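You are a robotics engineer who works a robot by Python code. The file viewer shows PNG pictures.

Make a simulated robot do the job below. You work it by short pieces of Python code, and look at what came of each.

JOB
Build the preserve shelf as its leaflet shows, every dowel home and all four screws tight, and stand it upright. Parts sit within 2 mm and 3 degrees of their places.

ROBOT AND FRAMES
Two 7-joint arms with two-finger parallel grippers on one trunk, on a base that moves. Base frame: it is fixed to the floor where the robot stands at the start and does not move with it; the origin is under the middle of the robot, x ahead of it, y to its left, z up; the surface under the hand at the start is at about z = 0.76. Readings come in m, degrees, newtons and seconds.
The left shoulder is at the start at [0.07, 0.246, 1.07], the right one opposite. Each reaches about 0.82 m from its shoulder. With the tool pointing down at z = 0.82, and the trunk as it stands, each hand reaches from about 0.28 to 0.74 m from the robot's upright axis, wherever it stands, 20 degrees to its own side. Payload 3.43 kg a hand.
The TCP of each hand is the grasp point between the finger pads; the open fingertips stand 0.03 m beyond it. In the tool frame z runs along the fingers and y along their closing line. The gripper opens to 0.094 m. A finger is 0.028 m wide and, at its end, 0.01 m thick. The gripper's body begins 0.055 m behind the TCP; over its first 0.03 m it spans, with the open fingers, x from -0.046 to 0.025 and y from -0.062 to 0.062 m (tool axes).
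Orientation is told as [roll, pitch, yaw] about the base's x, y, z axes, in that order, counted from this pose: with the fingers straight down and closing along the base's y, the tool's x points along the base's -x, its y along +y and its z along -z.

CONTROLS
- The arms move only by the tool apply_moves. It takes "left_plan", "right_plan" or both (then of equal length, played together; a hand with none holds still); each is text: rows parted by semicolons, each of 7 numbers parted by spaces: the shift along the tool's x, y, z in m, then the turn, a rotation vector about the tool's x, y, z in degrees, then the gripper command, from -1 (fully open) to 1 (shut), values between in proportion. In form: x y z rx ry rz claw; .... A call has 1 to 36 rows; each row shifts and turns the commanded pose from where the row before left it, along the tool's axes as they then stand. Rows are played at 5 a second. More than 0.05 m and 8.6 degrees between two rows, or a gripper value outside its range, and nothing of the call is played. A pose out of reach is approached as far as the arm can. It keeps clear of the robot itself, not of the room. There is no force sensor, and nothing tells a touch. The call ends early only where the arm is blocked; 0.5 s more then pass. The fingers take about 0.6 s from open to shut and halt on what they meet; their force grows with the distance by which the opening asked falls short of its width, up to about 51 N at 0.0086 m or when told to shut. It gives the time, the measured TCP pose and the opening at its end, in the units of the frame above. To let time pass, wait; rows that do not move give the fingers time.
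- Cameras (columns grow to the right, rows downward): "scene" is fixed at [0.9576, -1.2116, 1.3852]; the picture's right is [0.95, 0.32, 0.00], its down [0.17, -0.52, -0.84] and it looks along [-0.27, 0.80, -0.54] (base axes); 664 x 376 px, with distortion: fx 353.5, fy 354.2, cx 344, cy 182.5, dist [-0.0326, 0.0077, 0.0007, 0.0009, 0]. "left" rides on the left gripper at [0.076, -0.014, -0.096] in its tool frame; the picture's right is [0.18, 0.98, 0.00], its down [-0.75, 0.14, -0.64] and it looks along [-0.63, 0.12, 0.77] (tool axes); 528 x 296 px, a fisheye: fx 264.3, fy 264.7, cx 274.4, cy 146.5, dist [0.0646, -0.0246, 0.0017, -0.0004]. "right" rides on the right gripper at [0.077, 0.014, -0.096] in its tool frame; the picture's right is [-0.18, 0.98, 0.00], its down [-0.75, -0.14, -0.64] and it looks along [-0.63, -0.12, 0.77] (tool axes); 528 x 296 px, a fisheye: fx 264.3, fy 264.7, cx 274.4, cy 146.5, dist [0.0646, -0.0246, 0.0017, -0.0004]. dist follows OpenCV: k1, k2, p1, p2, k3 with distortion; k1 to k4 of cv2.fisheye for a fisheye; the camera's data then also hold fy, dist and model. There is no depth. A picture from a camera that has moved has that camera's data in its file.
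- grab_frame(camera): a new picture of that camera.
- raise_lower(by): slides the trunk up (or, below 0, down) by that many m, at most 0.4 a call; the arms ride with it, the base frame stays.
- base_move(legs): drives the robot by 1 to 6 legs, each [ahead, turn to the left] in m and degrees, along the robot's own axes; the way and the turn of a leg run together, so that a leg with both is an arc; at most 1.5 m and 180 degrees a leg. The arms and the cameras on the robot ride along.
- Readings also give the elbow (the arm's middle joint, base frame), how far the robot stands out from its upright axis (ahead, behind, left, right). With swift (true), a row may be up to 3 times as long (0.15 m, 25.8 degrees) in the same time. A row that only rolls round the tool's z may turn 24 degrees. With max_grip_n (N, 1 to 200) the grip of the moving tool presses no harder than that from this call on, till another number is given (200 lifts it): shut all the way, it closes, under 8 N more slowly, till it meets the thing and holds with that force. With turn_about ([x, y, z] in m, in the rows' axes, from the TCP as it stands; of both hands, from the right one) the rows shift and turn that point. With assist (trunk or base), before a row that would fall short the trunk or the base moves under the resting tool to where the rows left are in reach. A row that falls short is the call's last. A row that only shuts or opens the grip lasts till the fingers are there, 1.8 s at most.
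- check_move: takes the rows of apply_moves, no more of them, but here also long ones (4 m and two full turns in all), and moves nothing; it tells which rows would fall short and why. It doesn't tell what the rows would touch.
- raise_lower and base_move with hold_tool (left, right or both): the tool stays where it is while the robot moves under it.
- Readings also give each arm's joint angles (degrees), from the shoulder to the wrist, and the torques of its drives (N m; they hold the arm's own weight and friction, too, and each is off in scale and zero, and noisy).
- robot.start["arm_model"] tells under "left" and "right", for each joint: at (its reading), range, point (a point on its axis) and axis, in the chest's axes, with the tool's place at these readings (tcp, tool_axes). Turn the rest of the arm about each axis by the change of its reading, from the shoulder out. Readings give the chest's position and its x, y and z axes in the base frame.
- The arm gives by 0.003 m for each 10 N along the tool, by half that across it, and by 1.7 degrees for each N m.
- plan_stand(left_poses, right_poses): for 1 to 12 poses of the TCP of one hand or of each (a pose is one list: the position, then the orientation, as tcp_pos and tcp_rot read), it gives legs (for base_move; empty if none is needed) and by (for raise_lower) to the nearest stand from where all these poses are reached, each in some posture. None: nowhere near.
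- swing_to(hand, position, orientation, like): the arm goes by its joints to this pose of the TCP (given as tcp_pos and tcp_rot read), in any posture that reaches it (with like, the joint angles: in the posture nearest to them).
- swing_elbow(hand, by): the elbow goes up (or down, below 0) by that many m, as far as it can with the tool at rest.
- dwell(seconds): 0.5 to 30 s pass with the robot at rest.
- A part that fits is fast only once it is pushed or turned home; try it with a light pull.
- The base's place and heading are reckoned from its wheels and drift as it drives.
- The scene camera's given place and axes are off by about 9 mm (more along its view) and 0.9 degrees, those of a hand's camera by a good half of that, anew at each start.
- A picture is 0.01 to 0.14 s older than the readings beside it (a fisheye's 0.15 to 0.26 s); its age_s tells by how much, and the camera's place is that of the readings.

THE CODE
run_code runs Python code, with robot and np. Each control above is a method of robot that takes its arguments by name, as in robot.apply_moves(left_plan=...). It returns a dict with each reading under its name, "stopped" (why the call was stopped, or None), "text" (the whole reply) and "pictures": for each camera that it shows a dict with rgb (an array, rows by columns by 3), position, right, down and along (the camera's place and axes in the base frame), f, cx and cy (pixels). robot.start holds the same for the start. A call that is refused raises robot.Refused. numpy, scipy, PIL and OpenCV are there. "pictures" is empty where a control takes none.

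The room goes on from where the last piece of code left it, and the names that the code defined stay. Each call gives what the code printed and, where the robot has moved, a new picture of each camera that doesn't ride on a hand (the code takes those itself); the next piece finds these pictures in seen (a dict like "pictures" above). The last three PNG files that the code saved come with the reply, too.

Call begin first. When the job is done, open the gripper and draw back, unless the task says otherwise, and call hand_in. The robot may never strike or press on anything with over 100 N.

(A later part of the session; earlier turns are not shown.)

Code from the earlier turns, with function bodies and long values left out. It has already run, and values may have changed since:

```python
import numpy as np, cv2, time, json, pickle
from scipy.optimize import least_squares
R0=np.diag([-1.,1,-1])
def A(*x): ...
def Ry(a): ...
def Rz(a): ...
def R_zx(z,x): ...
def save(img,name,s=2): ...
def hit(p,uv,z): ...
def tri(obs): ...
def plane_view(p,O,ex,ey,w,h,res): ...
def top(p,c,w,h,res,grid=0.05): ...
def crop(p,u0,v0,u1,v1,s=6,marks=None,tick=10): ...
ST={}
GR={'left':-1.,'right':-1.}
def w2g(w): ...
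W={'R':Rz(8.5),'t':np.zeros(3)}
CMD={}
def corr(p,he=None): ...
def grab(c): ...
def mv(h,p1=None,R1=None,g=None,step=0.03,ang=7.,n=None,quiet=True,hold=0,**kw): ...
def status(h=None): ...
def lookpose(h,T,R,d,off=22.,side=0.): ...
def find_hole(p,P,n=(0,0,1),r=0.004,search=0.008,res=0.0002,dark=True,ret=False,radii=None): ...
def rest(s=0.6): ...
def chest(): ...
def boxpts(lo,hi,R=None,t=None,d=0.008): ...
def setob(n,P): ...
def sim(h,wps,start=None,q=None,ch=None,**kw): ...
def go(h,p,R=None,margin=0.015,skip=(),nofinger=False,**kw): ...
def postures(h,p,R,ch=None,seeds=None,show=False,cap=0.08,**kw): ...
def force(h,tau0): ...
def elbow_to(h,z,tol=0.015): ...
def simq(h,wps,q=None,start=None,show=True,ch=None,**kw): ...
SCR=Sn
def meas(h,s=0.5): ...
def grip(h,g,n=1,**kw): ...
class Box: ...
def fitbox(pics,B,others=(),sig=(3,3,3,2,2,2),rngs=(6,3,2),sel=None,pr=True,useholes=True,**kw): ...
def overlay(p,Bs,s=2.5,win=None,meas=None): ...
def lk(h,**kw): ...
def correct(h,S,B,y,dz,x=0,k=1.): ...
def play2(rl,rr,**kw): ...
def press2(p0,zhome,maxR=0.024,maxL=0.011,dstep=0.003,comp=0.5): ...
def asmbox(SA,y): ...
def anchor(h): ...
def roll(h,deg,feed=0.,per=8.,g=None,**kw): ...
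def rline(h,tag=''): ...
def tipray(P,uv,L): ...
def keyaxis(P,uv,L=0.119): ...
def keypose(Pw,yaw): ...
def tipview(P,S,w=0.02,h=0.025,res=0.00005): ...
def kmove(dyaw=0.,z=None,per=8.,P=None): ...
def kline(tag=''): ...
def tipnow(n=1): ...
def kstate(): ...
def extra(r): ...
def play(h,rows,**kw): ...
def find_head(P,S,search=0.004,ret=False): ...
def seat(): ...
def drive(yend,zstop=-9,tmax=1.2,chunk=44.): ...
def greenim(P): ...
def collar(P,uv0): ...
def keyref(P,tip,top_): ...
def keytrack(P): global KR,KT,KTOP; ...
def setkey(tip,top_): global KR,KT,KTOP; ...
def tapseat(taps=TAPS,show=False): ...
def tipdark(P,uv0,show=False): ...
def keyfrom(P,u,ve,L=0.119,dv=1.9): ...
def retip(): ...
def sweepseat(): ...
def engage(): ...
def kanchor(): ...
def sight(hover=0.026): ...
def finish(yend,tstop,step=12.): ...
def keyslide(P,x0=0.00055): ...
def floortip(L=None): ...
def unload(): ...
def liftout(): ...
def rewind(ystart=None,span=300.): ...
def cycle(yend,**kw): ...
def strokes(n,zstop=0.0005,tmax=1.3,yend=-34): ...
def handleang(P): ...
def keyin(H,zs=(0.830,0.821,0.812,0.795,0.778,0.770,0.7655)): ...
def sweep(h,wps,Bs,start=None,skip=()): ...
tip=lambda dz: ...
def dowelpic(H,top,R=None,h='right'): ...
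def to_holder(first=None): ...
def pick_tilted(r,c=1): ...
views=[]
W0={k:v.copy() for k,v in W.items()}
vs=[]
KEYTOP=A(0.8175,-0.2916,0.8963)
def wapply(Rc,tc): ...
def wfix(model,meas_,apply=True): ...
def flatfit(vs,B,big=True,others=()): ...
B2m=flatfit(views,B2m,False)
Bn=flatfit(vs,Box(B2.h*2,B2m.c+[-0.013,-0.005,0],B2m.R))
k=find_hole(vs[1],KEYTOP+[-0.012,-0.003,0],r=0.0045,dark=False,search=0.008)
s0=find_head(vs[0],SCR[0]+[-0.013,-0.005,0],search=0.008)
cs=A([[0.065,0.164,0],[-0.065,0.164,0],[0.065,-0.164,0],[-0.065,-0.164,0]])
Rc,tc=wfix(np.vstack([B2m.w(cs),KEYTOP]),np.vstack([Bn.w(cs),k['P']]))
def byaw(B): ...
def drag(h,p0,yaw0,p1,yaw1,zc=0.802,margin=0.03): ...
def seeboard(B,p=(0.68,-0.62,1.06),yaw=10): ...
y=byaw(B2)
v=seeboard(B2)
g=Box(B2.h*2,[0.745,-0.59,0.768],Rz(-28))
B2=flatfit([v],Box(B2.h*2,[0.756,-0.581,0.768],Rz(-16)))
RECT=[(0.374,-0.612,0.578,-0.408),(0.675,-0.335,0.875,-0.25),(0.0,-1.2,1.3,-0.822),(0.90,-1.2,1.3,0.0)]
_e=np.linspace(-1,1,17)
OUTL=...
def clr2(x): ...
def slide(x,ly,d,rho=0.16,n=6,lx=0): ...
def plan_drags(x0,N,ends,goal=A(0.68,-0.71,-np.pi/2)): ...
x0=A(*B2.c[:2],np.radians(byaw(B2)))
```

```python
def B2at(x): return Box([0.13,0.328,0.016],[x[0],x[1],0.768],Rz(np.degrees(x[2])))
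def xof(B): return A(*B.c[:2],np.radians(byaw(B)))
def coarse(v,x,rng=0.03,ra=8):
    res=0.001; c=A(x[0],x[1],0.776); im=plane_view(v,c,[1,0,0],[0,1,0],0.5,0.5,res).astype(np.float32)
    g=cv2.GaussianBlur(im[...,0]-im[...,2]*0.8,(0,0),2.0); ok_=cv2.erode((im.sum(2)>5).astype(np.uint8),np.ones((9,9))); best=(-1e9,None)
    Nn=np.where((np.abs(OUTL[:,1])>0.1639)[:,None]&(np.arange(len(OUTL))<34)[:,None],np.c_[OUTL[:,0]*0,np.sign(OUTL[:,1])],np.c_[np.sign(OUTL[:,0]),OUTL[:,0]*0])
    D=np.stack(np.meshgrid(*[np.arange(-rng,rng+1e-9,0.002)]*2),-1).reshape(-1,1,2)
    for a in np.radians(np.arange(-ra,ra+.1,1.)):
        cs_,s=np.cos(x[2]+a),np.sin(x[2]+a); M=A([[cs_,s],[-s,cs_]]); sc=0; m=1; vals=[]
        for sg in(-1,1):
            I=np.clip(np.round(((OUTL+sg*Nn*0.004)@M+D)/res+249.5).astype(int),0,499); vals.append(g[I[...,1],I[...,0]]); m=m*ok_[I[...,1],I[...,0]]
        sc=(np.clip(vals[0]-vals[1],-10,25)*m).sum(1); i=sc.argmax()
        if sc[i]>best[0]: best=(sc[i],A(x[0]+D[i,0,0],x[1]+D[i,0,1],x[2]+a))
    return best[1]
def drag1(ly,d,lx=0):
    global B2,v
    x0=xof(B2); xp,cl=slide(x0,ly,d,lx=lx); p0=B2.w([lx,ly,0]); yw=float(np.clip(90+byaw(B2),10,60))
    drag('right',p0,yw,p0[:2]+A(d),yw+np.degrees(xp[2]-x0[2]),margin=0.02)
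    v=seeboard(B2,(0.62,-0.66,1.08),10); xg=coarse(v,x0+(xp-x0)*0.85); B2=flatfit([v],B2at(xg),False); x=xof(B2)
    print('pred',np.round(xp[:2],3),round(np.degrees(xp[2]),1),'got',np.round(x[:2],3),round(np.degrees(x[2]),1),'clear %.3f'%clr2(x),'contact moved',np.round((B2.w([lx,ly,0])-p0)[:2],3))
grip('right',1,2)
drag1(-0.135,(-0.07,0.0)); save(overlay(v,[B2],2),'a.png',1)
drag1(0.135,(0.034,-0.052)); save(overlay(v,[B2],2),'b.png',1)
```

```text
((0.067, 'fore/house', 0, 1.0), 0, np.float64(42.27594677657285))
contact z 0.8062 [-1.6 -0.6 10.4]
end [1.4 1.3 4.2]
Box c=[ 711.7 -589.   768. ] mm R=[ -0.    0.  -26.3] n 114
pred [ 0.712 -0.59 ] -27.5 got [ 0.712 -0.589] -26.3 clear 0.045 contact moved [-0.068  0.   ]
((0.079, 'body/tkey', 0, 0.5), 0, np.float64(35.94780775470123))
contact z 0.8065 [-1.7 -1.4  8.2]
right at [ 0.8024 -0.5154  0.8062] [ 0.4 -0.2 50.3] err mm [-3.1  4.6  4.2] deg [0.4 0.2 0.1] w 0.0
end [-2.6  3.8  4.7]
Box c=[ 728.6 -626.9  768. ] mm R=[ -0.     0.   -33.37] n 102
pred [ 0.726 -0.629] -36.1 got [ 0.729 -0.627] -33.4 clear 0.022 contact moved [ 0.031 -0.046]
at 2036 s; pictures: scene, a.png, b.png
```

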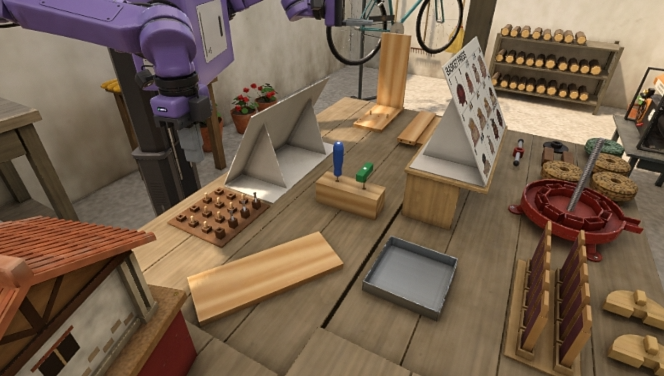

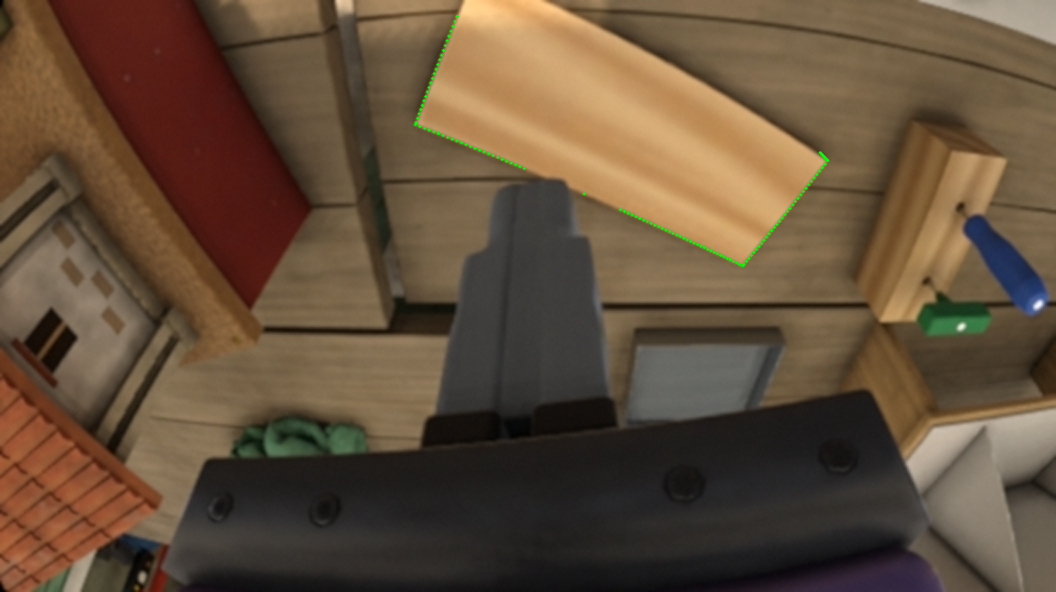

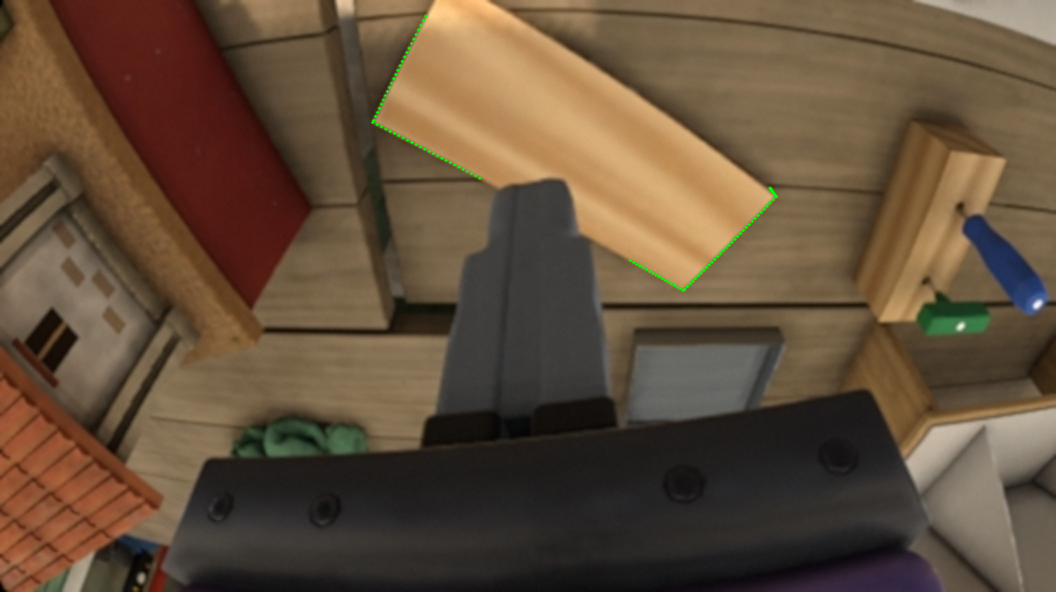

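```python
sc=grab('scene')
print(hit(v,(131,167),0.83),hit(v,(155,105),0.785))
print(tri([(v,(80,250.5)),(sc,(155,235))]))
import functools
_slide=slide
def slide(x,ly,d,rho=0.18,n=6,lx=0): return _slide(x,ly,d,rho,n,lx)
for N in (5,6):
    U_=plan_drags(xof(B2),N,[-0.135*(-1)**i for i in range(N)],goal=A(0.66,-0.71,-np.pi/2)); print()
    if N==5: U5=U_
```

```text
[ 0.8792 -0.9436  0.83  ] [ 0.7681 -0.8713  0.785 ]
(array([ 0.7588, -0.8536,  1.0757]), [array([2.5, 0.5]), array([-2.2,  0.2])])
-0.135 [-0.05   0.011] -> [ 0.692 -0.626] -41 cl 0.023
0.135 [ 0.06  -0.098] -> [ 0.725 -0.694] -58 cl 0.000
-0.135 [-0.049  0.063] -> [ 0.689 -0.656] -70 cl 0.000
0.135 [ 0.028 -0.108] -> [ 0.707 -0.725] -87 cl 0.022
-0.135 [-0.021  0.023] -> [ 0.687 -0.71 ] -90 cl 0.026

-0.135 [-0.056  0.019] -> [ 0.688 -0.62 ] -42 cl 0.023
0.135 [ 0.044 -0.052] -> [ 0.715 -0.655] -52 cl 0.015
-0.135 [-0.044  0.023] -> [ 0.68  -0.646] -59 cl 0.017
0.135 [ 0.036 -0.067] -> [ 0.704 -0.688] -71 cl 0.018
-0.135 [-0.043  0.021] -> [ 0.664 -0.678] -76 cl 0.021
0.135 [ 0.024 -0.067] -> [ 0.684 -0.721] -86 cl 0.026
at 2036 s; pictures: none, as the robot has not moved
```

```python
setob('house',np.vstack([boxpts([0.50,-1.2,0.76],[0.88,-0.875,1.0]),boxpts([0.48,-1.2,1.0],[0.85,-0.85,1.13]),boxpts([0.3,-1.2,0.70],[1.2,-0.82,0.785])]))
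elbow_to('right',1.36); anchor('right')
drag1(-0.135,(-0.057,0.019)); save(overlay(v,[B2],2),'a.png',1)
drag1(0.135,(0.046,-0.054)); save(overlay(v,[B2],2),'b.png',1)
U_=plan_drags(xof(B2),4,[-0.135*(-1)**i for i in range(4)],goal=A(0.66,-0.71,-np.pi/2))
```

```text
((0.025, 'fore/house', 0, 1.0), 0, np.float64(35.14004008421146))
contact z 0.8060 [ 2.5 -0.   7.5]
end [2.2 0.1 4.6]
Box c=[ 691.  -622.1  768. ] mm R=[ -0.     0.   -42.01] n 93
pred [ 0.688 -0.62 ] -42.1 got [ 0.691 -0.622] -42.0 clear 0.026 contact moved [-0.054  0.017]
((0.067, 'elbow/house', 0, 0.85), 0, np.float64(31.233884666475277))
contact z 0.8061 [0.5 0.5 6. ]
right at [ 0.8266 -0.5746  0.8074] [ 0.4  0.  37.5] err mm [-0.8  1.1  5.4] deg [0.3 0.2 0.3] w 0.0
end [-1.1  1.   5.2]
Box c=[ 719.8 -653.4  768. ] mm R=[ -0.    -0.   -52.56] n 68
pred [ 0.72  -0.658] -52.8 got [ 0.72  -0.653] -52.6 clear 0.010 contact moved [ 0.046 -0.05 ]
-0.135 [-0.12   0.029] -> [ 0.617 -0.651] -66 cl 0.000
0.135 [ 0.045 -0.097] -> [ 0.65  -0.712] -82 cl 0.000
-0.135 [-0.047  0.018] -> [ 0.604 -0.702] -86 cl 0.027
0.135 [ 0.035 -0.019] -> [ 0.639 -0.713] -89 cl 0.028
at 2066 s; pictures: scene, a.png, b.png
```

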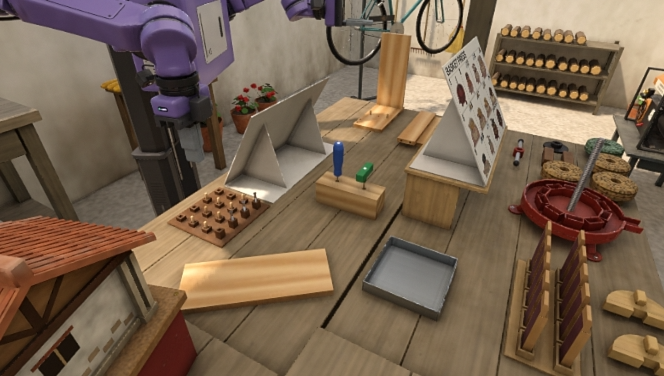

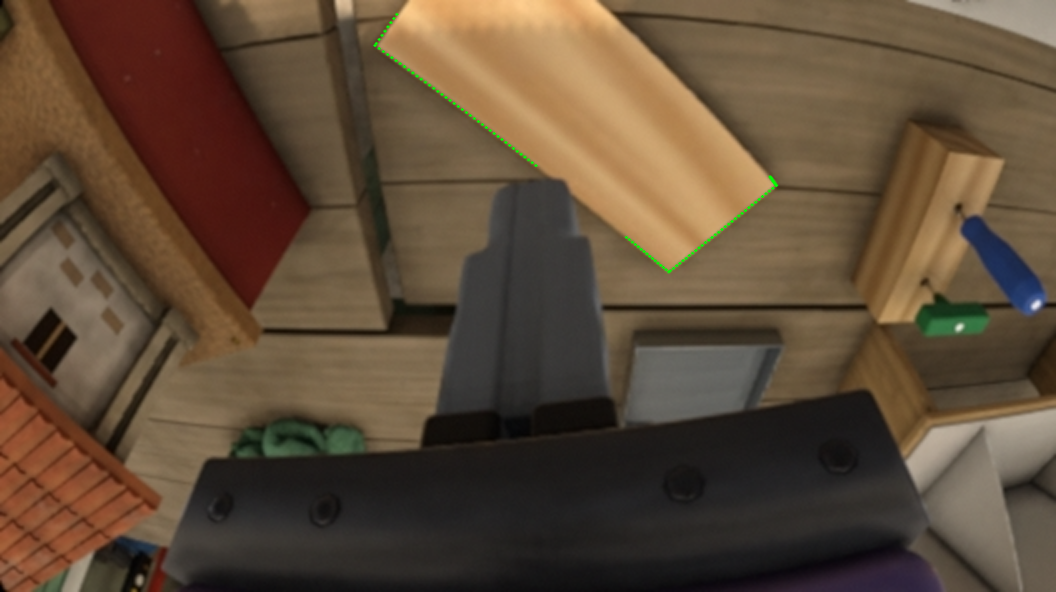

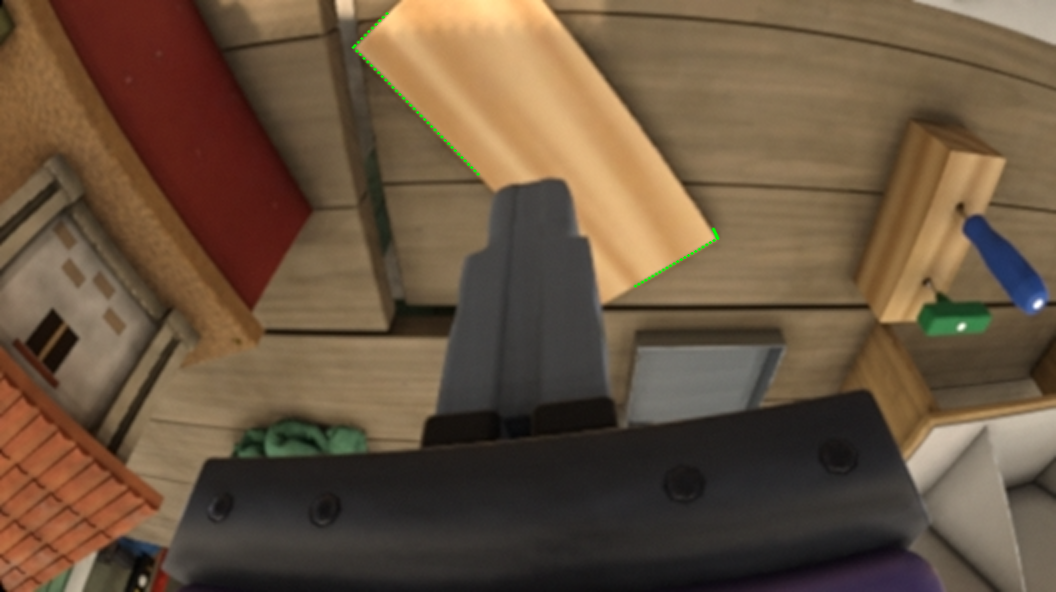

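```python
def drag(h,p0,yaw0,p1,yaw1,zc=0.802,margin=0.03,el=1.33):
    R0_=Rz(yaw0)@R0; R1_=Rz(yaw1)@R0
    b=simq(h,[(A(*p0[:2],0.87),R0_,el),(A(*p0[:2],zc),R0_),(A(*p1[:2],zc),R1_)],show=False,skip=('table',)); print(b); assert b[0][0]>margin and b[1]<1e-3
    go(h,A(*p0[:2],0.87),R0_); elbow_to(h,el); anchor(h); go(h,A(*p0[:2],zc+0.008),step=0.015,margin=margin); rest(0.5); tau=A(ST[h+'_joint torques']); mv(h,A(*p0[:2],zc),step=0.003); t,_=meas(h); print('contact z %.4f'%t[2],np.round(force(h,tau),1))
    go(h,A(*p1[:2],zc),R1_,step=0.008,ang=2,skip=('table',)); t,_=meas(h)
    mv(h,A(*p1[:2],zc+0.012),step=0.004); mv(h,A(*p1[:2],0.86))
x=xof(B2); seq=[(-0.135,(-0.052,0.022)),(0.135,(0.022,-0.068)),(-0.135,(-0.05,0.018)),(0.135,(0.01,-0.06))]
for ly,d in seq: x,c=slide(x,ly,d); print(np.round(x[:2],3),round(np.degrees(x[2]),1),round(c,3),round(clr2(x),3))
drag1(*seq[0]); save(overlay(v,[B2],2),'a.png',1)
assert slide(xof(B2),*seq[1])[1]>0.012
drag1(*seq[1]); save(overlay(v,[B2],2),'b.png',1)
```

```text
[ 0.677 -0.645] -59.8 0.014 0.014
[ 0.688 -0.691] -70.6 0.016 0.016
[ 0.642 -0.684] -75.5 0.019 0.02
[ 0.648 -0.722] -84.8 0.02 0.02
((0.035, 'fore/house', 0, 1.0), 0.0001, np.float64(25.903850229578694))
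right at [ 0.6121 -0.7363  0.8071] [-0.1  0.  37.3] err mm [-0.5 -0.9  5.1] deg [-0.1 -0.1 -0.2] w 0.0
contact z 0.8069 [-1.  -0.9 11.2]
Box c=[ 679.2 -645.8  768. ] mm R=[ -0.     0.   -59.92] n 111
pred [ 0.677 -0.645] -59.8 got [ 0.679 -0.646] -59.9 clear 0.015 contact moved [-0.05   0.022]
((0.064, 'elbow/house', 0, 0.92), 0, np.float64(15.837386282334563))
right at [ 0.7963 -0.5789  0.807 ] [-0.1 -0.1 30.1] err mm [ 0.3 -0.7  5. ] deg [-0.  -0.1 -0. ] w 0.0
contact z 0.8074 [-0.9 -1.1  8. ]
right at [ 0.818  -0.6437  0.807 ] [ 0.1 -0.2 19.2] err mm [-0.1  2.5  5. ] deg [ 0.2 -0.2 -0.1] w 0.0
Box c=[ 691.1 -684.7  768. ] mm R=[ -0.    -0.   -69.46] n 50
pred [ 0.69  -0.691] -70.7 got [ 0.691 -0.685] -69.5 clear 0.019 contact moved [ 0.021 -0.059]
at 2099 s; pictures: scene, a.png, b.png
```

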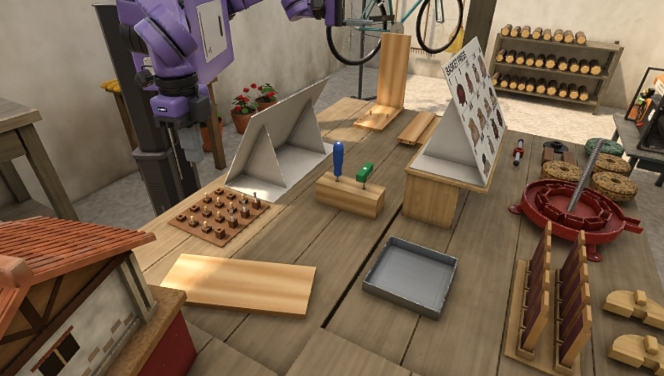

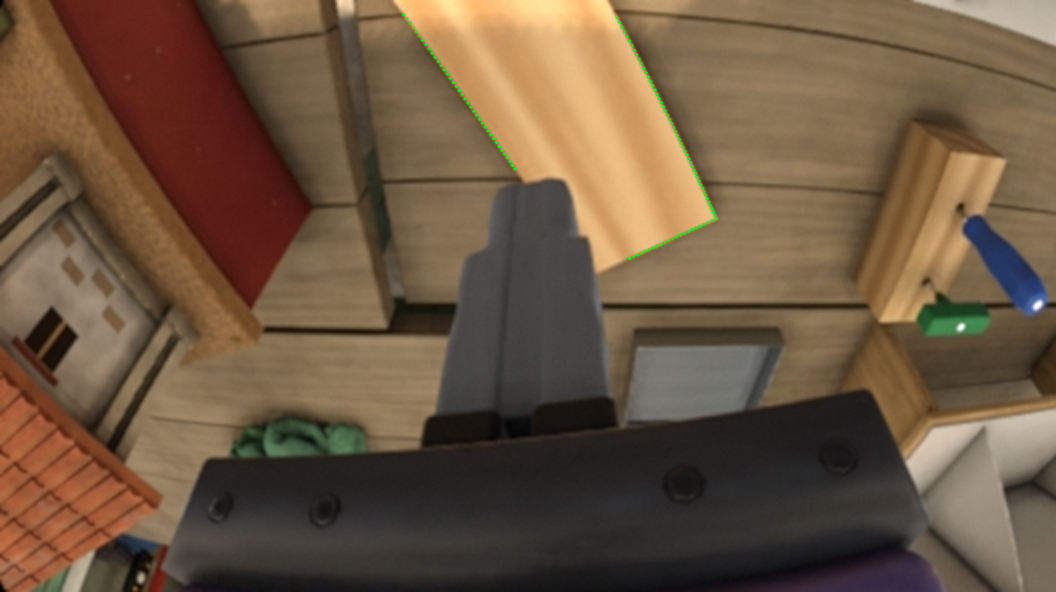

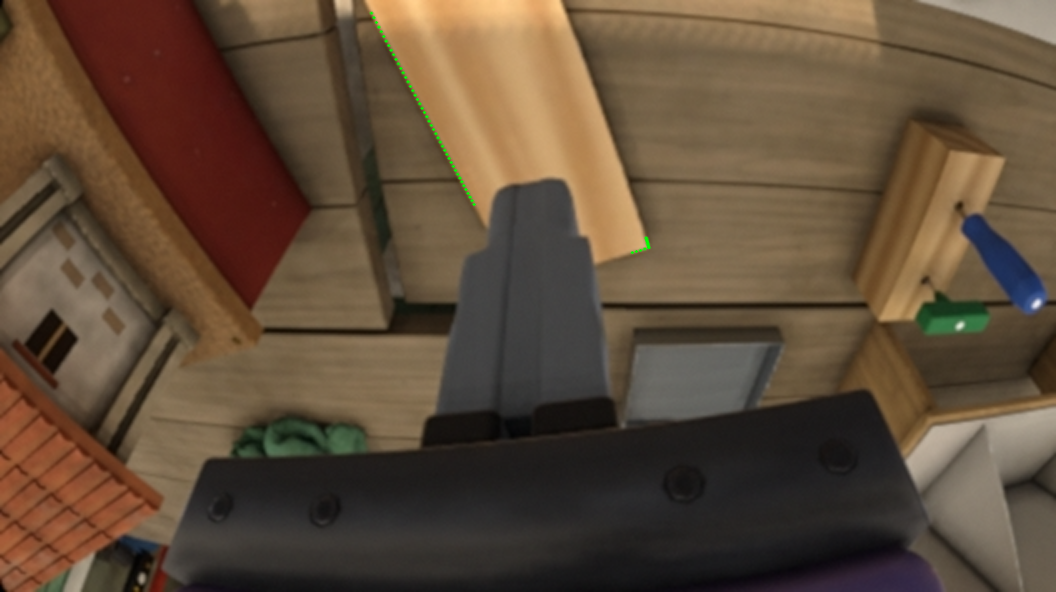

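```python
def seeboard(B,p=None,yaw=None):
    go('right',(0.63,-0.68,1.03),Rz(75)@R0); return lk('right')
x=xof(B2); seq=[(0.135,(0.005,-0.045)),(-0.135,(-0.04,0.025)),(0.135,(0.0,-0.03))]
for ly,d in seq: x,c=slide(x,ly,d); print(np.round(x[:2],3),round(np.degrees(x[2]),1),round(c,3),round(clr2(x),3))
drag1(*seq[0]); save(overlay(v,[B2],2),'a.png',1)
assert slide(xof(B2),*seq[1])[1]>0.012
drag1(*seq[1]); save(overlay(v,[B2],2),'b.png',1)
```

```text
[ 0.691 -0.715] -76.2 0.005 0.005
[ 0.654 -0.701] -81.2 0.01 0.032
[ 0.652 -0.72 ] -85.8 0.025 0.025
((0.102, 'body/tray', 0, 1.0), 0, np.float64(51.17957282821891))
contact z 0.8064 [-1.7 -2.8 10.9]
right at [ 0.8213 -0.6787  0.8057] [ 0.3 -0.2 14.1] err mm [-1.2  3.6  3.7] deg [ 0.3 -0.1  0.3] w 0.0
Box c=[ 690.6 -711.   768. ] mm R=[ -0.    -0.   -75.62] n 127
pred [ 0.691 -0.715] -76.2 got [ 0.691 -0.711] -75.6 clear 0.007 contact moved [ 0.004 -0.04 ]
Traceback (most recent call last):
  File "code183", line 6, in <module>
    assert slide(xof(B2),*seq[1])[1]>0.012
           ^^^^^^^^^^^^^^^^^^^^^^^^^^^^^^^
AssertionError
at 2113 s; pictures: scene, a.png
```

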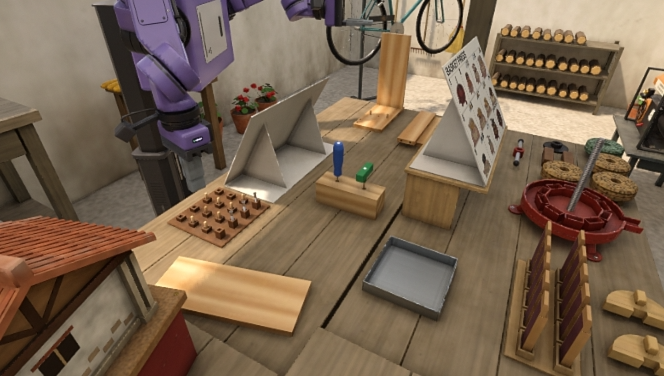

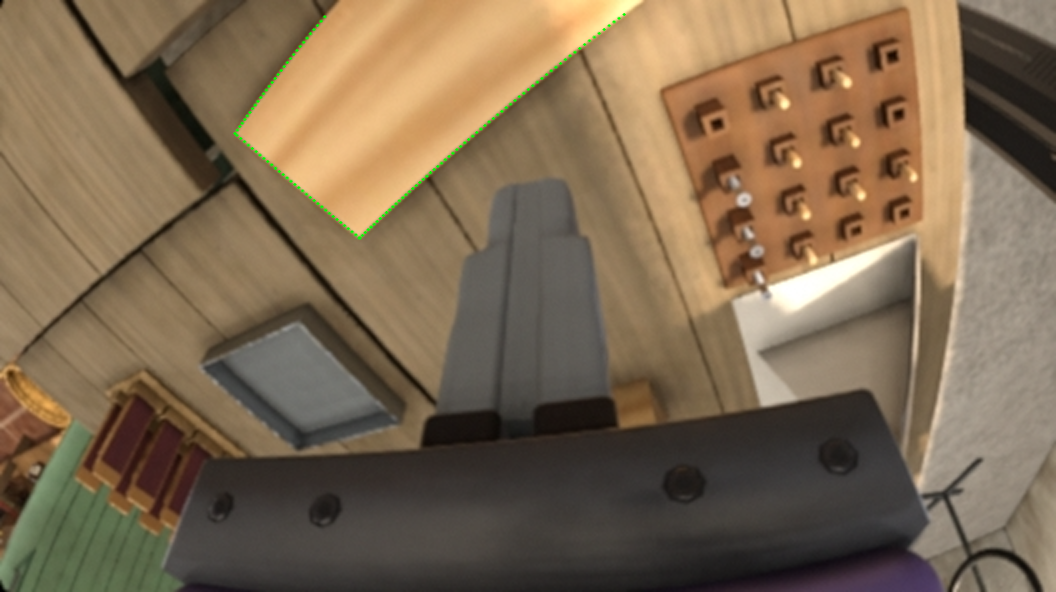

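```python
def seeboard(B,p=None,yaw=None):
    go('right',(0.66,-0.71,1.04),Rz(-75)@R0); return lk('right')
x=xof(B2); print(slide(x,-0.13,(-0.025,0.036),lx=-0.02))
drag1(-0.13,(-0.025,0.036),lx=-0.02); save(overlay(v,[B2],2),'a.png',1)
T=B2.w([0,0.135,0]); d=A(0.0,-0.708-T[1]-0.003); print(d,slide(xof(B2),0.135,d))
drag1(0.135,d); save(overlay(v,[B2],2),'b.png',1)
```

```text
(array([ 0.6663, -0.6879, -1.4186]), np.float64(0.013564399962975315))
((0.044, 'body/holder', 0, 1.0), 0, np.float64(13.917654965084381))
right at [ 0.5585 -0.7231  0.8071] [-0.3  0.  14.2] err mm [-1.2  0.7  5.1] deg [-0.3 -0.1 -0.2] w 0.0
contact z 0.8064 [ 1.   0.1 13.3]
Box c=[ 669.1 -690.2  768. ] mm R=[ -0.     0.   -81.35] n 115
pred [ 0.666 -0.688] -81.3 got [ 0.669 -0.69 ] -81.3 clear 0.026 contact moved [-0.022  0.034]
[ 0.     -0.0411] (array([ 0.6675, -0.7167, -1.5287]), np.float64(0.02912908344781925))
((0.08, 'body/house', 0, 0.18), 0, np.float64(43.269638495966134))
contact z 0.8064 [-0.6 -1.2  9.5]
Box c=[ 667.3 -716.3  768. ] mm R=[ -0.    0.  -87.3] n 127
pred [ 0.668 -0.717] -87.6 got [ 0.667 -0.716] -87.3 clear 0.033 contact moved [-0.   -0.04]
at 2145 s; pictures: scene, a.png, b.png
```

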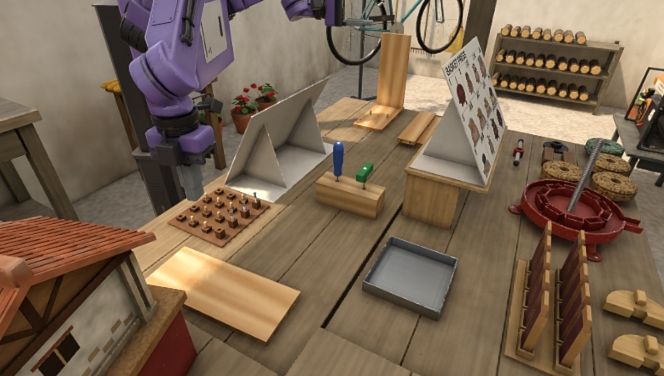

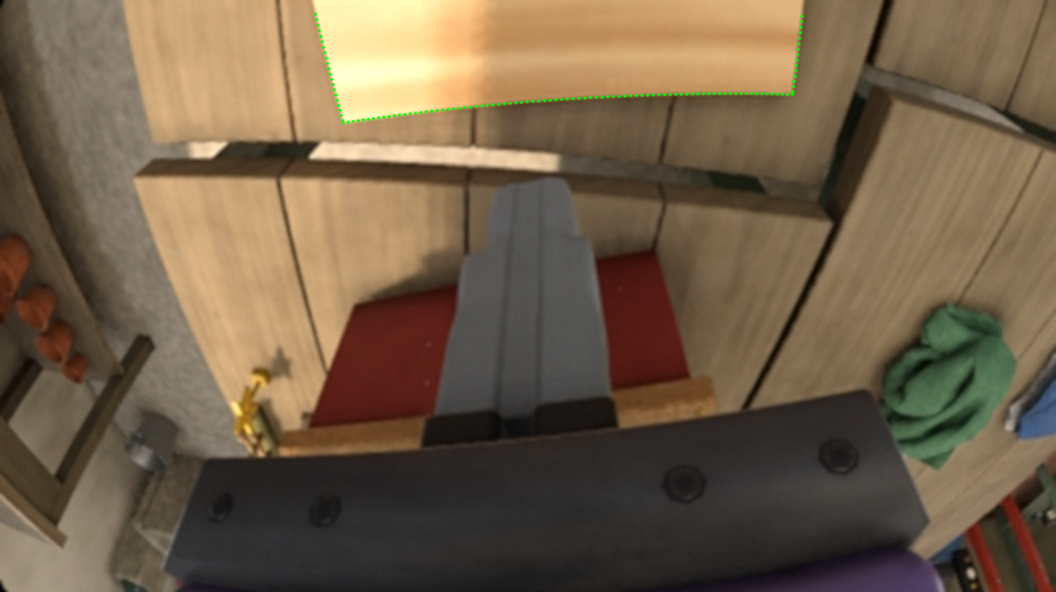

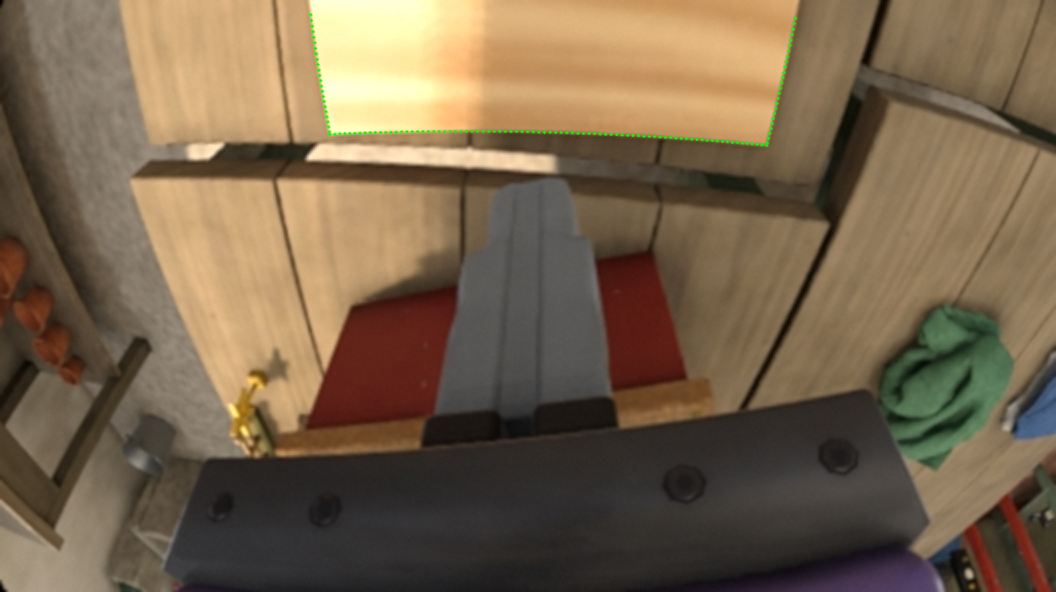

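```python
grip('right',w2g(0.08),2)
E=B2.w([0,0.164,0]); print(E)
p0=A(E[0]+0.03,E[1],0.796); p1=A(0.49+0.164+0.014,-0.708,0.796); Ra=Rz(2)@R0; Rb=Rz(0)@R0
print(simq('right',[(p0+[0,0,0.08],Ra,1.30),(p0,Ra),(p1,Rb),((0.545,-0.708,0.796),Rb)],skip=('table',)))
go('right',p0+[0,0,0.08],Ra); elbow_to('right',1.30); anchor('right'); go('right',p0+[0,0,0.02],Ra,step=0.015); go('right',p0,Ra,step=0.005); t,_=meas('right'); print((t-p0)*1e3)
go('right',p1,Rb,step=0.008); t,_=meas('right'); print((t-p1)*1e3)
mv('right',p1+[0.008,0,0]); mv('right',p1+[0.008,0,0.06])
print(sim('right',[((0.60,-0.70,0.98),Rz(-110)@R0)]))
go('right',(0.60,-0.70,0.98),Rz(-110)@R0); v=lk('right')
xg=coarse(v,A(0.49,-0.71,-np.pi/2),0.02,5); B2=flatfit([v],B2at(xg),False); save(overlay(v,[B2],2),'a.png',1); save(top(v,(0.45,-0.68,0.76),0.4,0.5,0.0006),'b.png',1)
```

```text
[ 0.8311 -0.7086  0.768 ]
[ 0.861 -0.709  0.876] (0.067, 'body/house', 0, 0.55) 0.0001 [105.  38. -28.  55.  39. -58. -20.] [110.  47. -14.  55.  14. -56. -10.] el [ 0.61 -0.6   1.27]
[ 0.861 -0.709  0.796] (0.057, 'finger/house', 0, 1.0) 0.0001 [ 86.  47.  -1.  39.  20. -57. -11.]  el [ 0.61 -0.6   1.19]
[ 0.668 -0.708  0.796] (0.057, 'finger/house', 0, 0.5) 0.0 [127.  54. -32.  98.   4. -16. -30.]  el [ 0.58 -0.65  1.3 ]
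[ 0.545 -0.708  0.796] (0.036, 'finger/holder', 0, 0.8) 0.0 [147.  60. -54. 117.  -5.   2. -44.]  el [ 0.53 -0.69  1.32]
((0.036, 'finger/holder', 0, 0.8), 0.0001, np.float64(22.51264477386144))
[1.1735 0.1348 0.8019]
[1.6512 0.5032 0.7062]
((0.072, 'body/house', 0, 0.29), 0.0, array([143.,  14., -63., 127.,  63., -40.,  38.]))
Box c=[ 490.2 -708.4  768. ] mm R=[ -0.    0.  -89.5] n 88
at 2167 s; pictures: scene, a.png, b.png
```

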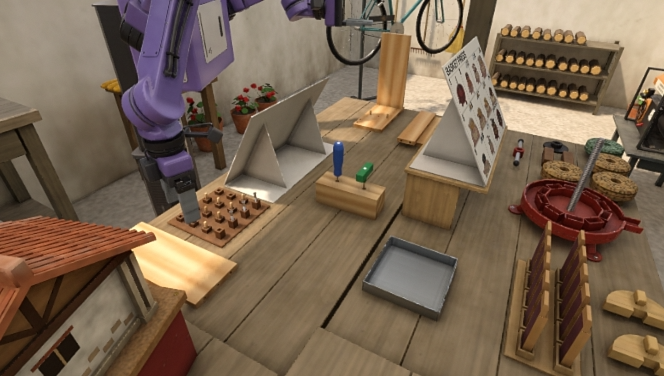

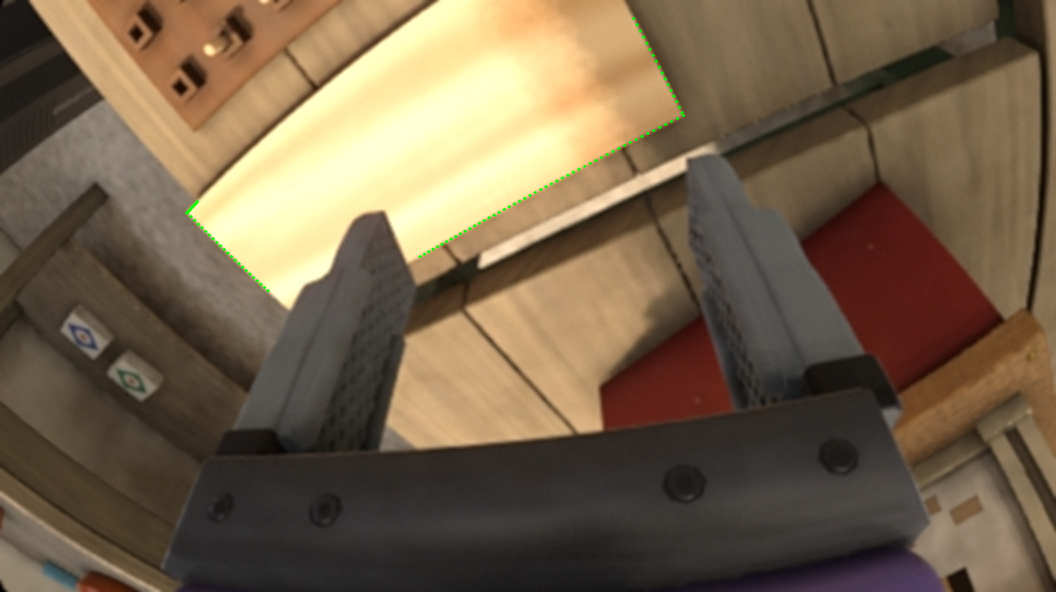

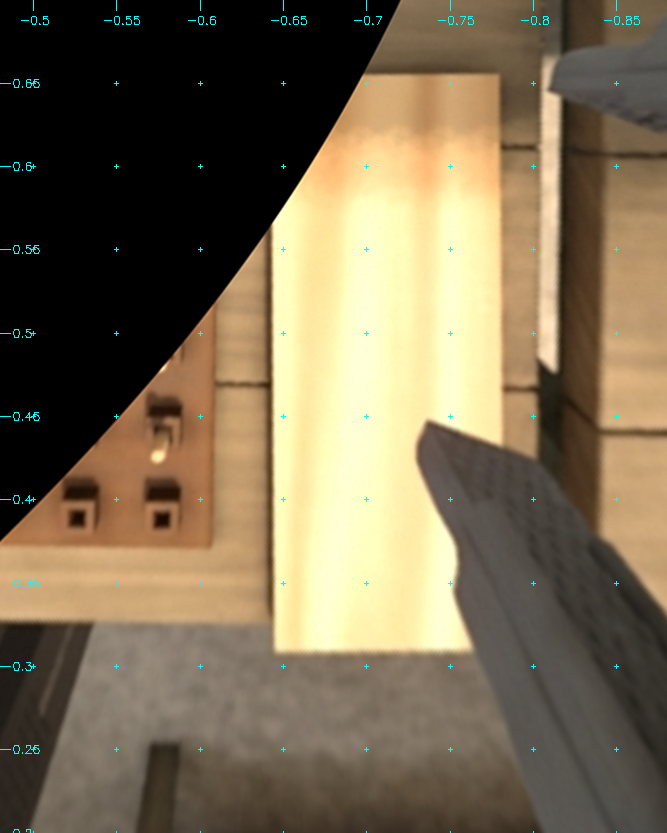

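```python
status('right')
for tl in(0,15,-15):
    R=Ry(tl)@R0; off=R@A(0.014,0,0.030); low=min((R@A(s*0.014,0,0.030))[2] for s in(1,-1))
    f=lambda X: A(X-off[0],-0.708,0.765-low)
    print(tl,np.round(R[:,2],2)); simq('right',[(f(0.665)+[0,0,0.08],R),(f(0.665),R),(f(0.531),R)],skip=('table',))
```

```text
right [ 0.5993 -0.7001  0.9805] [   0.3    0.  -110. ] w 0.0799 q [143.1, 14.3, -62.6, 127.6, 63.0, -39.0, 37.7] el [ 0.5458 -0.5023  1.4416]
chest [ 0.1783 -0.3     1.2276] base [0.1214, -0.3211, 16.7]
0 [ 0.  0. -1.]
[ 0.679 -0.708  0.875] (0.071, 'body/house', 0, 0.71) 0.0 [137.  40. -43. 105.  26. -24. -43.]  el [ 0.58 -0.61  1.37]
[ 0.679 -0.708  0.795] (0.057, 'finger/house', 0, 1.0) 0.0 [122.  49. -31.  96.  24. -18. -44.]  el [ 0.59 -0.63  1.3 ]
[ 0.545 -0.708  0.795] (0.036, 'finger/holder', 0, 0.67) 0.0 [148.  61. -54. 117.  13.   3. -63.]  el [ 0.53 -0.7   1.32]
15 [-0.26  0.   -0.97]
[ 0.686 -0.708  0.878] (0.066, 'body/house', 0, 0.71) 0.0 [125.  35. -39.  93.  27. -48. -25.]  el [ 0.61 -0.57  1.34]
[ 0.686 -0.708  0.798] (0.057, 'finger/house', 0, 1.0) 0.0 [109.  41. -28.  83.  27. -43. -25.]  el [ 0.62 -0.58  1.27]
[ 0.552 -0.708  0.798] (0.036, 'finger/holder', 0, 0.83) 0.0 [122.  47. -38. 108.  21. -19. -44.]  el [ 0.6  -0.62  1.31]
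-15 [ 0.26  0.   -0.97]
[ 0.671 -0.708  0.878] (0.076, 'body/house', 0, 0.79) 0.0 [162.  51. -55. 115.  17.  -2. -60.]  el [ 0.51 -0.68  1.38]
[ 0.671 -0.708  0.798] (0.057, 'finger/house', 0, 1.0) 0.0 [150.  66. -44. 105.  14.   5. -64.]  el [ 0.53 -0.71  1.3 ]
[ 0.537 -0.708  0.798] (0.036, 'finger/holder', 0, 0.67) 0.0001 [169.  66. -76. 122. -40.  23. -31.]  el [ 0.49 -0.73  1.32]
at 2167 s; pictures: none, as the robot has not moved
```

```python
R=Ry(11)@R0; off=R@A(0.014,0,0.030); low=min((R@A(s*0.014,0,0.030))[2] for s in(1,-1))
f=lambda X: A(X-off[0],-0.708,0.7635-low)
go('right',f(0.668)+[0,0,0.08],R); anchor('right'); go('right',f(0.668)+[0,0,0.015],step=0.015); go('right',f(0.668),step=0.005); t,_=meas('right'); print((t-CMD['right'][0])*1e3)
go('right',f(0.560),step=0.007); go('right',f(0.533),step=0.004); t,_=meas('right'); print((t-CMD['right'][0])*1e3)
mv('right',f(0.545)); go('right',f(0.56)+[0,0,0.07])
p,R=lookpose('right',(0.37,-0.70,0.776),Ry(30)@Rz(-170)@R0,0.36,off=12); print(p,sim('right',[(p,R)]))
p,R=lookpose('right',(0.37,-0.70,0.776),Ry(20)@Rz(-110)@R0,0.36,off=12); print(p,sim('right',[(p,R)]))
```

```text
[-0.173  -0.8615  0.4295]
[ 0.8163 -0.5907 -0.2468]
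[ 0.5593 -0.7013  0.9232] ((0.05, 'finger/holder', 0, 0.05), 0.0, array([107.,   9., -57., 113.,  68., -67., 120.]))
[ 0.4895 -0.6224  0.9688] ((0.047, 'finger/holder', 0, 0.14), 0.001, array([133.,   0., -54., 143.,  61., -44.,  49.]))
at 2182 s; pictures: scene
```

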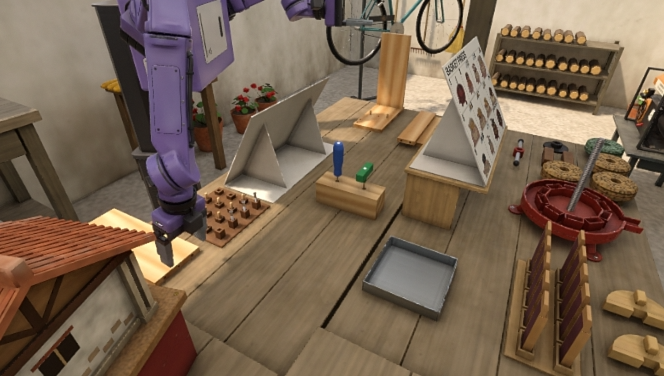

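```python
go('right',(0.68,-0.64,1.02),Rz(0)@R0)
c,Rc=chest(); pt=c+Rc@A(0.30,-0.50,0.02); print(pt)
S_=postures('right',(0.70,-0.60,1.20),Rz(10)@R0,show=4)
B2=B2at(A(0.369,-0.708,-np.pi/2))
RP=R_zx((np.sin(np.radians(10)),-np.cos(np.radians(10)),0),(-1,0,0)); pp=A(0.265,-0.683,0.768)
GRl=GR['left']; GR['left']=w2g(0.06)
for hd in(-30,-45,-60,-75,-90):
    for bk in(0.1,0.2,0.3):
        cc=c-Rz(hd)@A(bk,0,0); ch=(cc,Rz(hd))
        L_=postures('left',pp,RP,ch=ch,seeds=[[77,48,58,110,-70,76,9]],skip=('other',),cap=0.03)
        L2=postures('left',pp-RP[:,2]*0.09,RP,ch=ch,seeds=[[77,48,58,110,-70,76,9]],skip=('other',),cap=0.03)
        if L_ and L2: s=L_[0]; print(hd,bk,np.round(cc[:2],2),'%.2f %.2f'%(s[0],L2[0][0]),np.round(s[1]),'cl %.3f %s'%s[2],'jm %.0f'%s[3],'el',np.round(s[4],2),'body %.3f'%s[5])
GR['left']=GRl
```

```text
[ 0.6649 -0.6221  1.2481]
  2.84 [157. -13. -58. 111.  51. -81. -27.] cl 0.202 finger/house jm 10 el [ 0.45 -0.4   1.49] body 0.114
  2.80 [  76.  102.  129.  111.  -17. -148.   88.] cl 0.086 elbow/house jm 16 el [ 0.44 -0.77  1.26] body 0.299
  2.79 [161. -10. -55. 111.  46. -79. -24.] cl 0.202 finger/house jm 9 el [ 0.44 -0.42  1.5 ] body 0.120
  2.74 [153. -15. -62. 111.  57. -84. -30.] cl 0.202 finger/house jm 8 el [ 0.46 -0.39  1.48] body 0.110
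-45 0.1 [ 0.11 -0.23] 2.62 3.29 [  29.  -16.   78.   36. -101.   62.   33.] cl 0.035 body/table jm 7 el [ 0.35 -0.27  0.99] body 0.040
-60 0.1 [ 0.13 -0.21] 2.96 3.23 [  15.   -6.  112.   49. -121.   57.   25.] cl 0.032 fore/table jm 17 el [ 0.37 -0.25  0.96] body 0.053
-75 0.1 [ 0.15 -0.2 ] 3.05 3.01 [ 52.  -4.  44.  60. -61. 107.  17.] cl 0.028 elbow/leaflet jm 19 el [ 0.42 -0.42  1.03] body 0.097
-75 0.2 [ 0.13 -0.11] 2.94 3.26 [ 36.  -8.  89.  29. -89.  69.  30.] cl 0.035 body/table jm 15 el [ 0.36 -0.29  1.  ] body 0.065
-90 0.1 [ 0.18 -0.2 ] 3.39 2.99 [ 55.   3.  41.  69. -60. 125.  11.] cl 0.035 body/table jm 26 el [ 0.42 -0.5   1.05] body 0.120
-90 0.2 [ 0.18 -0.1 ] 3.33 3.33 [ 51.   1.  54.  47. -54.  97.  22.] cl 0.035 fore/holder jm 24 el [ 0.41 -0.38  1.03] body 0.106
at 2184 s; pictures: scene
```

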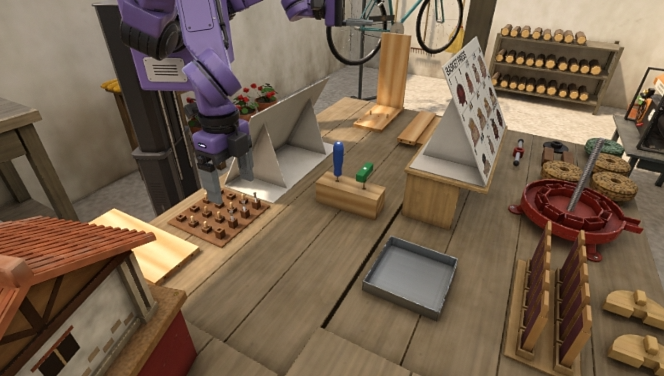

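```python
sc=grab('scene'); sc['raw']=(W0['R']@W['R'].T@(sc['raw'][0]-W['t']),W0['R']@W['R'].T@sc['raw'][1]); corr(sc)
for uv in [(75,218),(150,179),(221,167),(203,152),(130,150),(267,105)]: print(uv,np.round(hit(sc,uv,0.),2))
save(crop(sc,0,60,260,260,4,tick=20),'a.png',1)
GRl=GR['left']; GR['left']=w2g(0.06); c,Rc=chest()
for b1 in(0.1,0.2,0.28):
  for hd in(-30,-50,-70,-90):
    for bk in(0,0.1,0.2):
        cc=c-Rc@A(b1,0,0)-Rz(hd)@A(bk,0,0); cc[2]=1.15; ch=(cc,Rz(hd))
        L_=postures('left',pp,RP,ch=ch,seeds=[[77,48,58,110,-70,76,9]],skip=('other',),cap=0.03)
        L2=postures('left',pp-RP[:,2]*0.09,RP,ch=ch,seeds=[[77,48,58,110,-70,76,9]],skip=('other',),cap=0.03)
        if L_ and L2 and min(L_[0][0],L2[0][0])>3.25: s=L_[0]; print(b1,hd,bk,np.round(cc[:2],2),'%.2f %.2f'%(s[0],L2[0][0]),np.round(s[1]),'cl %.3f %s'%s[2],'jm %.0f'%s[3],'el',np.round(s[4],2),'body %.3f'%s[5])
GR['left']=GRl
```

```text
(75, 218) [-1.18 -0.29  0.  ]
(150, 179) [-1.14  0.24  0.  ]
(221, 167) [-0.79  0.61  0.  ]
(203, 152) [-1.11  0.73  0.  ]
(130, 150) [-1.7   0.47  0.  ]
(267, 105) [-1.3   1.85  0.  ]
0.1 -30 0 [ 0.09 -0.34] 3.28 3.26 [  -0.    4.  112.   83. -124.   24.   25.] cl 0.035 body/table jm 27 el [ 0.28 -0.18  0.86] body 0.085
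0.1 -30 0.1 [ 0.   -0.29] 3.35 3.37 [ 44.   2.  73.  72. -87.  52.  26.] cl 0.032 fore/table jm 25 el [ 0.35 -0.23  0.93] body 0.095
0.1 -50 0.2 [-0.04 -0.19] 3.39 3.40 [ 63.   3.  54.  64. -67.  70.  34.] cl 0.035 body/table jm 26 el [ 0.35 -0.28  1.  ] body 0.138
0.1 -70 0.2 [ 0.02 -0.16] 3.42 3.41 [ 73.   8.  39.  77. -54.  96.  27.] cl 0.035 body/table jm 31 el [ 0.39 -0.38  1.04] body 0.168
0.1 -90 0.2 [ 0.09 -0.14] 3.42 3.28 [ 75.  17.  35.  89. -55. 120.  17.] cl 0.035 body/table jm 40 el [ 0.4  -0.48  1.06] body 0.190
0.2 -30 0 [-0.   -0.39] 3.32 3.35 [  21.   21.   96.   91. -105.   36.   24.] cl 0.031 fore/table jm 44 el [ 0.31 -0.19  0.89] body 0.127
0.2 -30 0.1 [-0.09 -0.34] 3.37 3.37 [ 69.   2.  44.  76. -77.  71.  40.] cl 0.035 body/table jm 25 el [ 0.32 -0.3   1.02] body 0.150
0.2 -30 0.2 [-0.18 -0.29] 3.33 3.37 [ 57.   3.  66.  51. -99.  46.  64.] cl 0.035 body/table jm 26 el [ 0.21 -0.24  0.98] body 0.125
0.2 -50 0 [-0.   -0.39] 3.37 3.29 [ 75.   4.  25. 103. -79. 121.  13.] cl 0.035 body/table jm 27 el [ 0.41 -0.49  1.05] body 0.150
0.2 -50 0.1 [-0.07 -0.31] 3.39 3.37 [ 80.   2.  24.  90. -65. 103.  33.] cl 0.035 body/table jm 25 el [ 0.35 -0.42  1.07] body 0.170
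0.2 -50 0.2 [-0.13 -0.23] 3.38 3.39 [ 70.  13.  45.  70. -71.  72.  44.] cl 0.035 body/table jm 36 el [ 0.3  -0.3   1.03] body 0.172
0.2 -70 0.1 [-0.04 -0.29] 3.39 3.33 [ 81.  12.  19. 102. -70. 128.  20.] cl 0.035 body/table jm 35 el [ 0.36 -0.52  1.08] body 0.181
0.2 -70 0.2 [-0.07 -0.2 ] 3.40 3.38 [ 79.  17.  29.  86. -60. 100.  34.] cl 0.035 body/table jm 40 el [ 0.35 -0.41  1.07] body 0.195
0.2 -90 0.2 [-0.   -0.19] 3.40 3.34 [ 80.  27.  24.  99. -64. 127.  21.] cl 0.035 body/table jm 37 el [ 0.36 -0.51  1.08] body 0.210
0.28 -30 0 [-0.07 -0.42] 3.37 3.35 [ 75.   6.  32.  93. -81.  88.  33.] cl 0.035 body/table jm 29 el [ 0.35 -0.37  1.05] body 0.169
0.28 -30 0.1 [-0.16 -0.37] 3.37 3.36 [ 74.   6.  36.  75. -81.  73.  52.] cl 0.035 body/table jm 29 el [ 0.27 -0.32  1.05] body 0.168
0.28 -30 0.2 [-0.25 -0.32] 3.31 3.34 [ 64.   4.  51.  46. -99.  54.  78.] cl 0.035 body/table jm 27 el [ 0.15 -0.27  1.01] body 0.143
0.28 -50 0 [-0.07 -0.42] 3.36 3.32 [ 82.   5.  13. 105. -82. 127.  21.] cl 0.035 body/table jm 28 el [ 0.36 -0.52  1.08] body 0.165
0.28 -50 0.1 [-0.14 -0.34] 3.38 3.36 [ 82.  12.  21.  91. -73. 101.  39.] cl 0.035 body/table jm 35 el [ 0.31 -0.42  1.09] body 0.190
0.28 -50 0.2 [-0.2  -0.27] 3.37 3.38 [ 69.  23.  49.  70. -81.  67.  52.] cl 0.035 body/table jm 46 el [ 0.26 -0.29  1.03] body 0.192
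0.28 -70 0.1 [-0.11 -0.33] 3.37 3.32 [ 82.  24.  14. 104. -80. 126.  25.] cl 0.035 body/table jm 38 el [ 0.34 -0.52  1.09] body 0.202
0.28 -70 0.2 [-0.14 -0.23] 3.39 3.37 [ 81.  27.  25.  89. -68.  99.  39.] cl 0.035 body/table jm 50 el [ 0.32 -0.41  1.08] body 0.216
0.28 -90 0.2 [-0.07 -0.22] 3.38 3.33 [ 81.  37.  18. 103. -74. 127.  24.] cl 0.035 body/table jm 37 el [ 0.34 -0.52  1.08] body 0.225
at 2184 s; pictures: a.png
```

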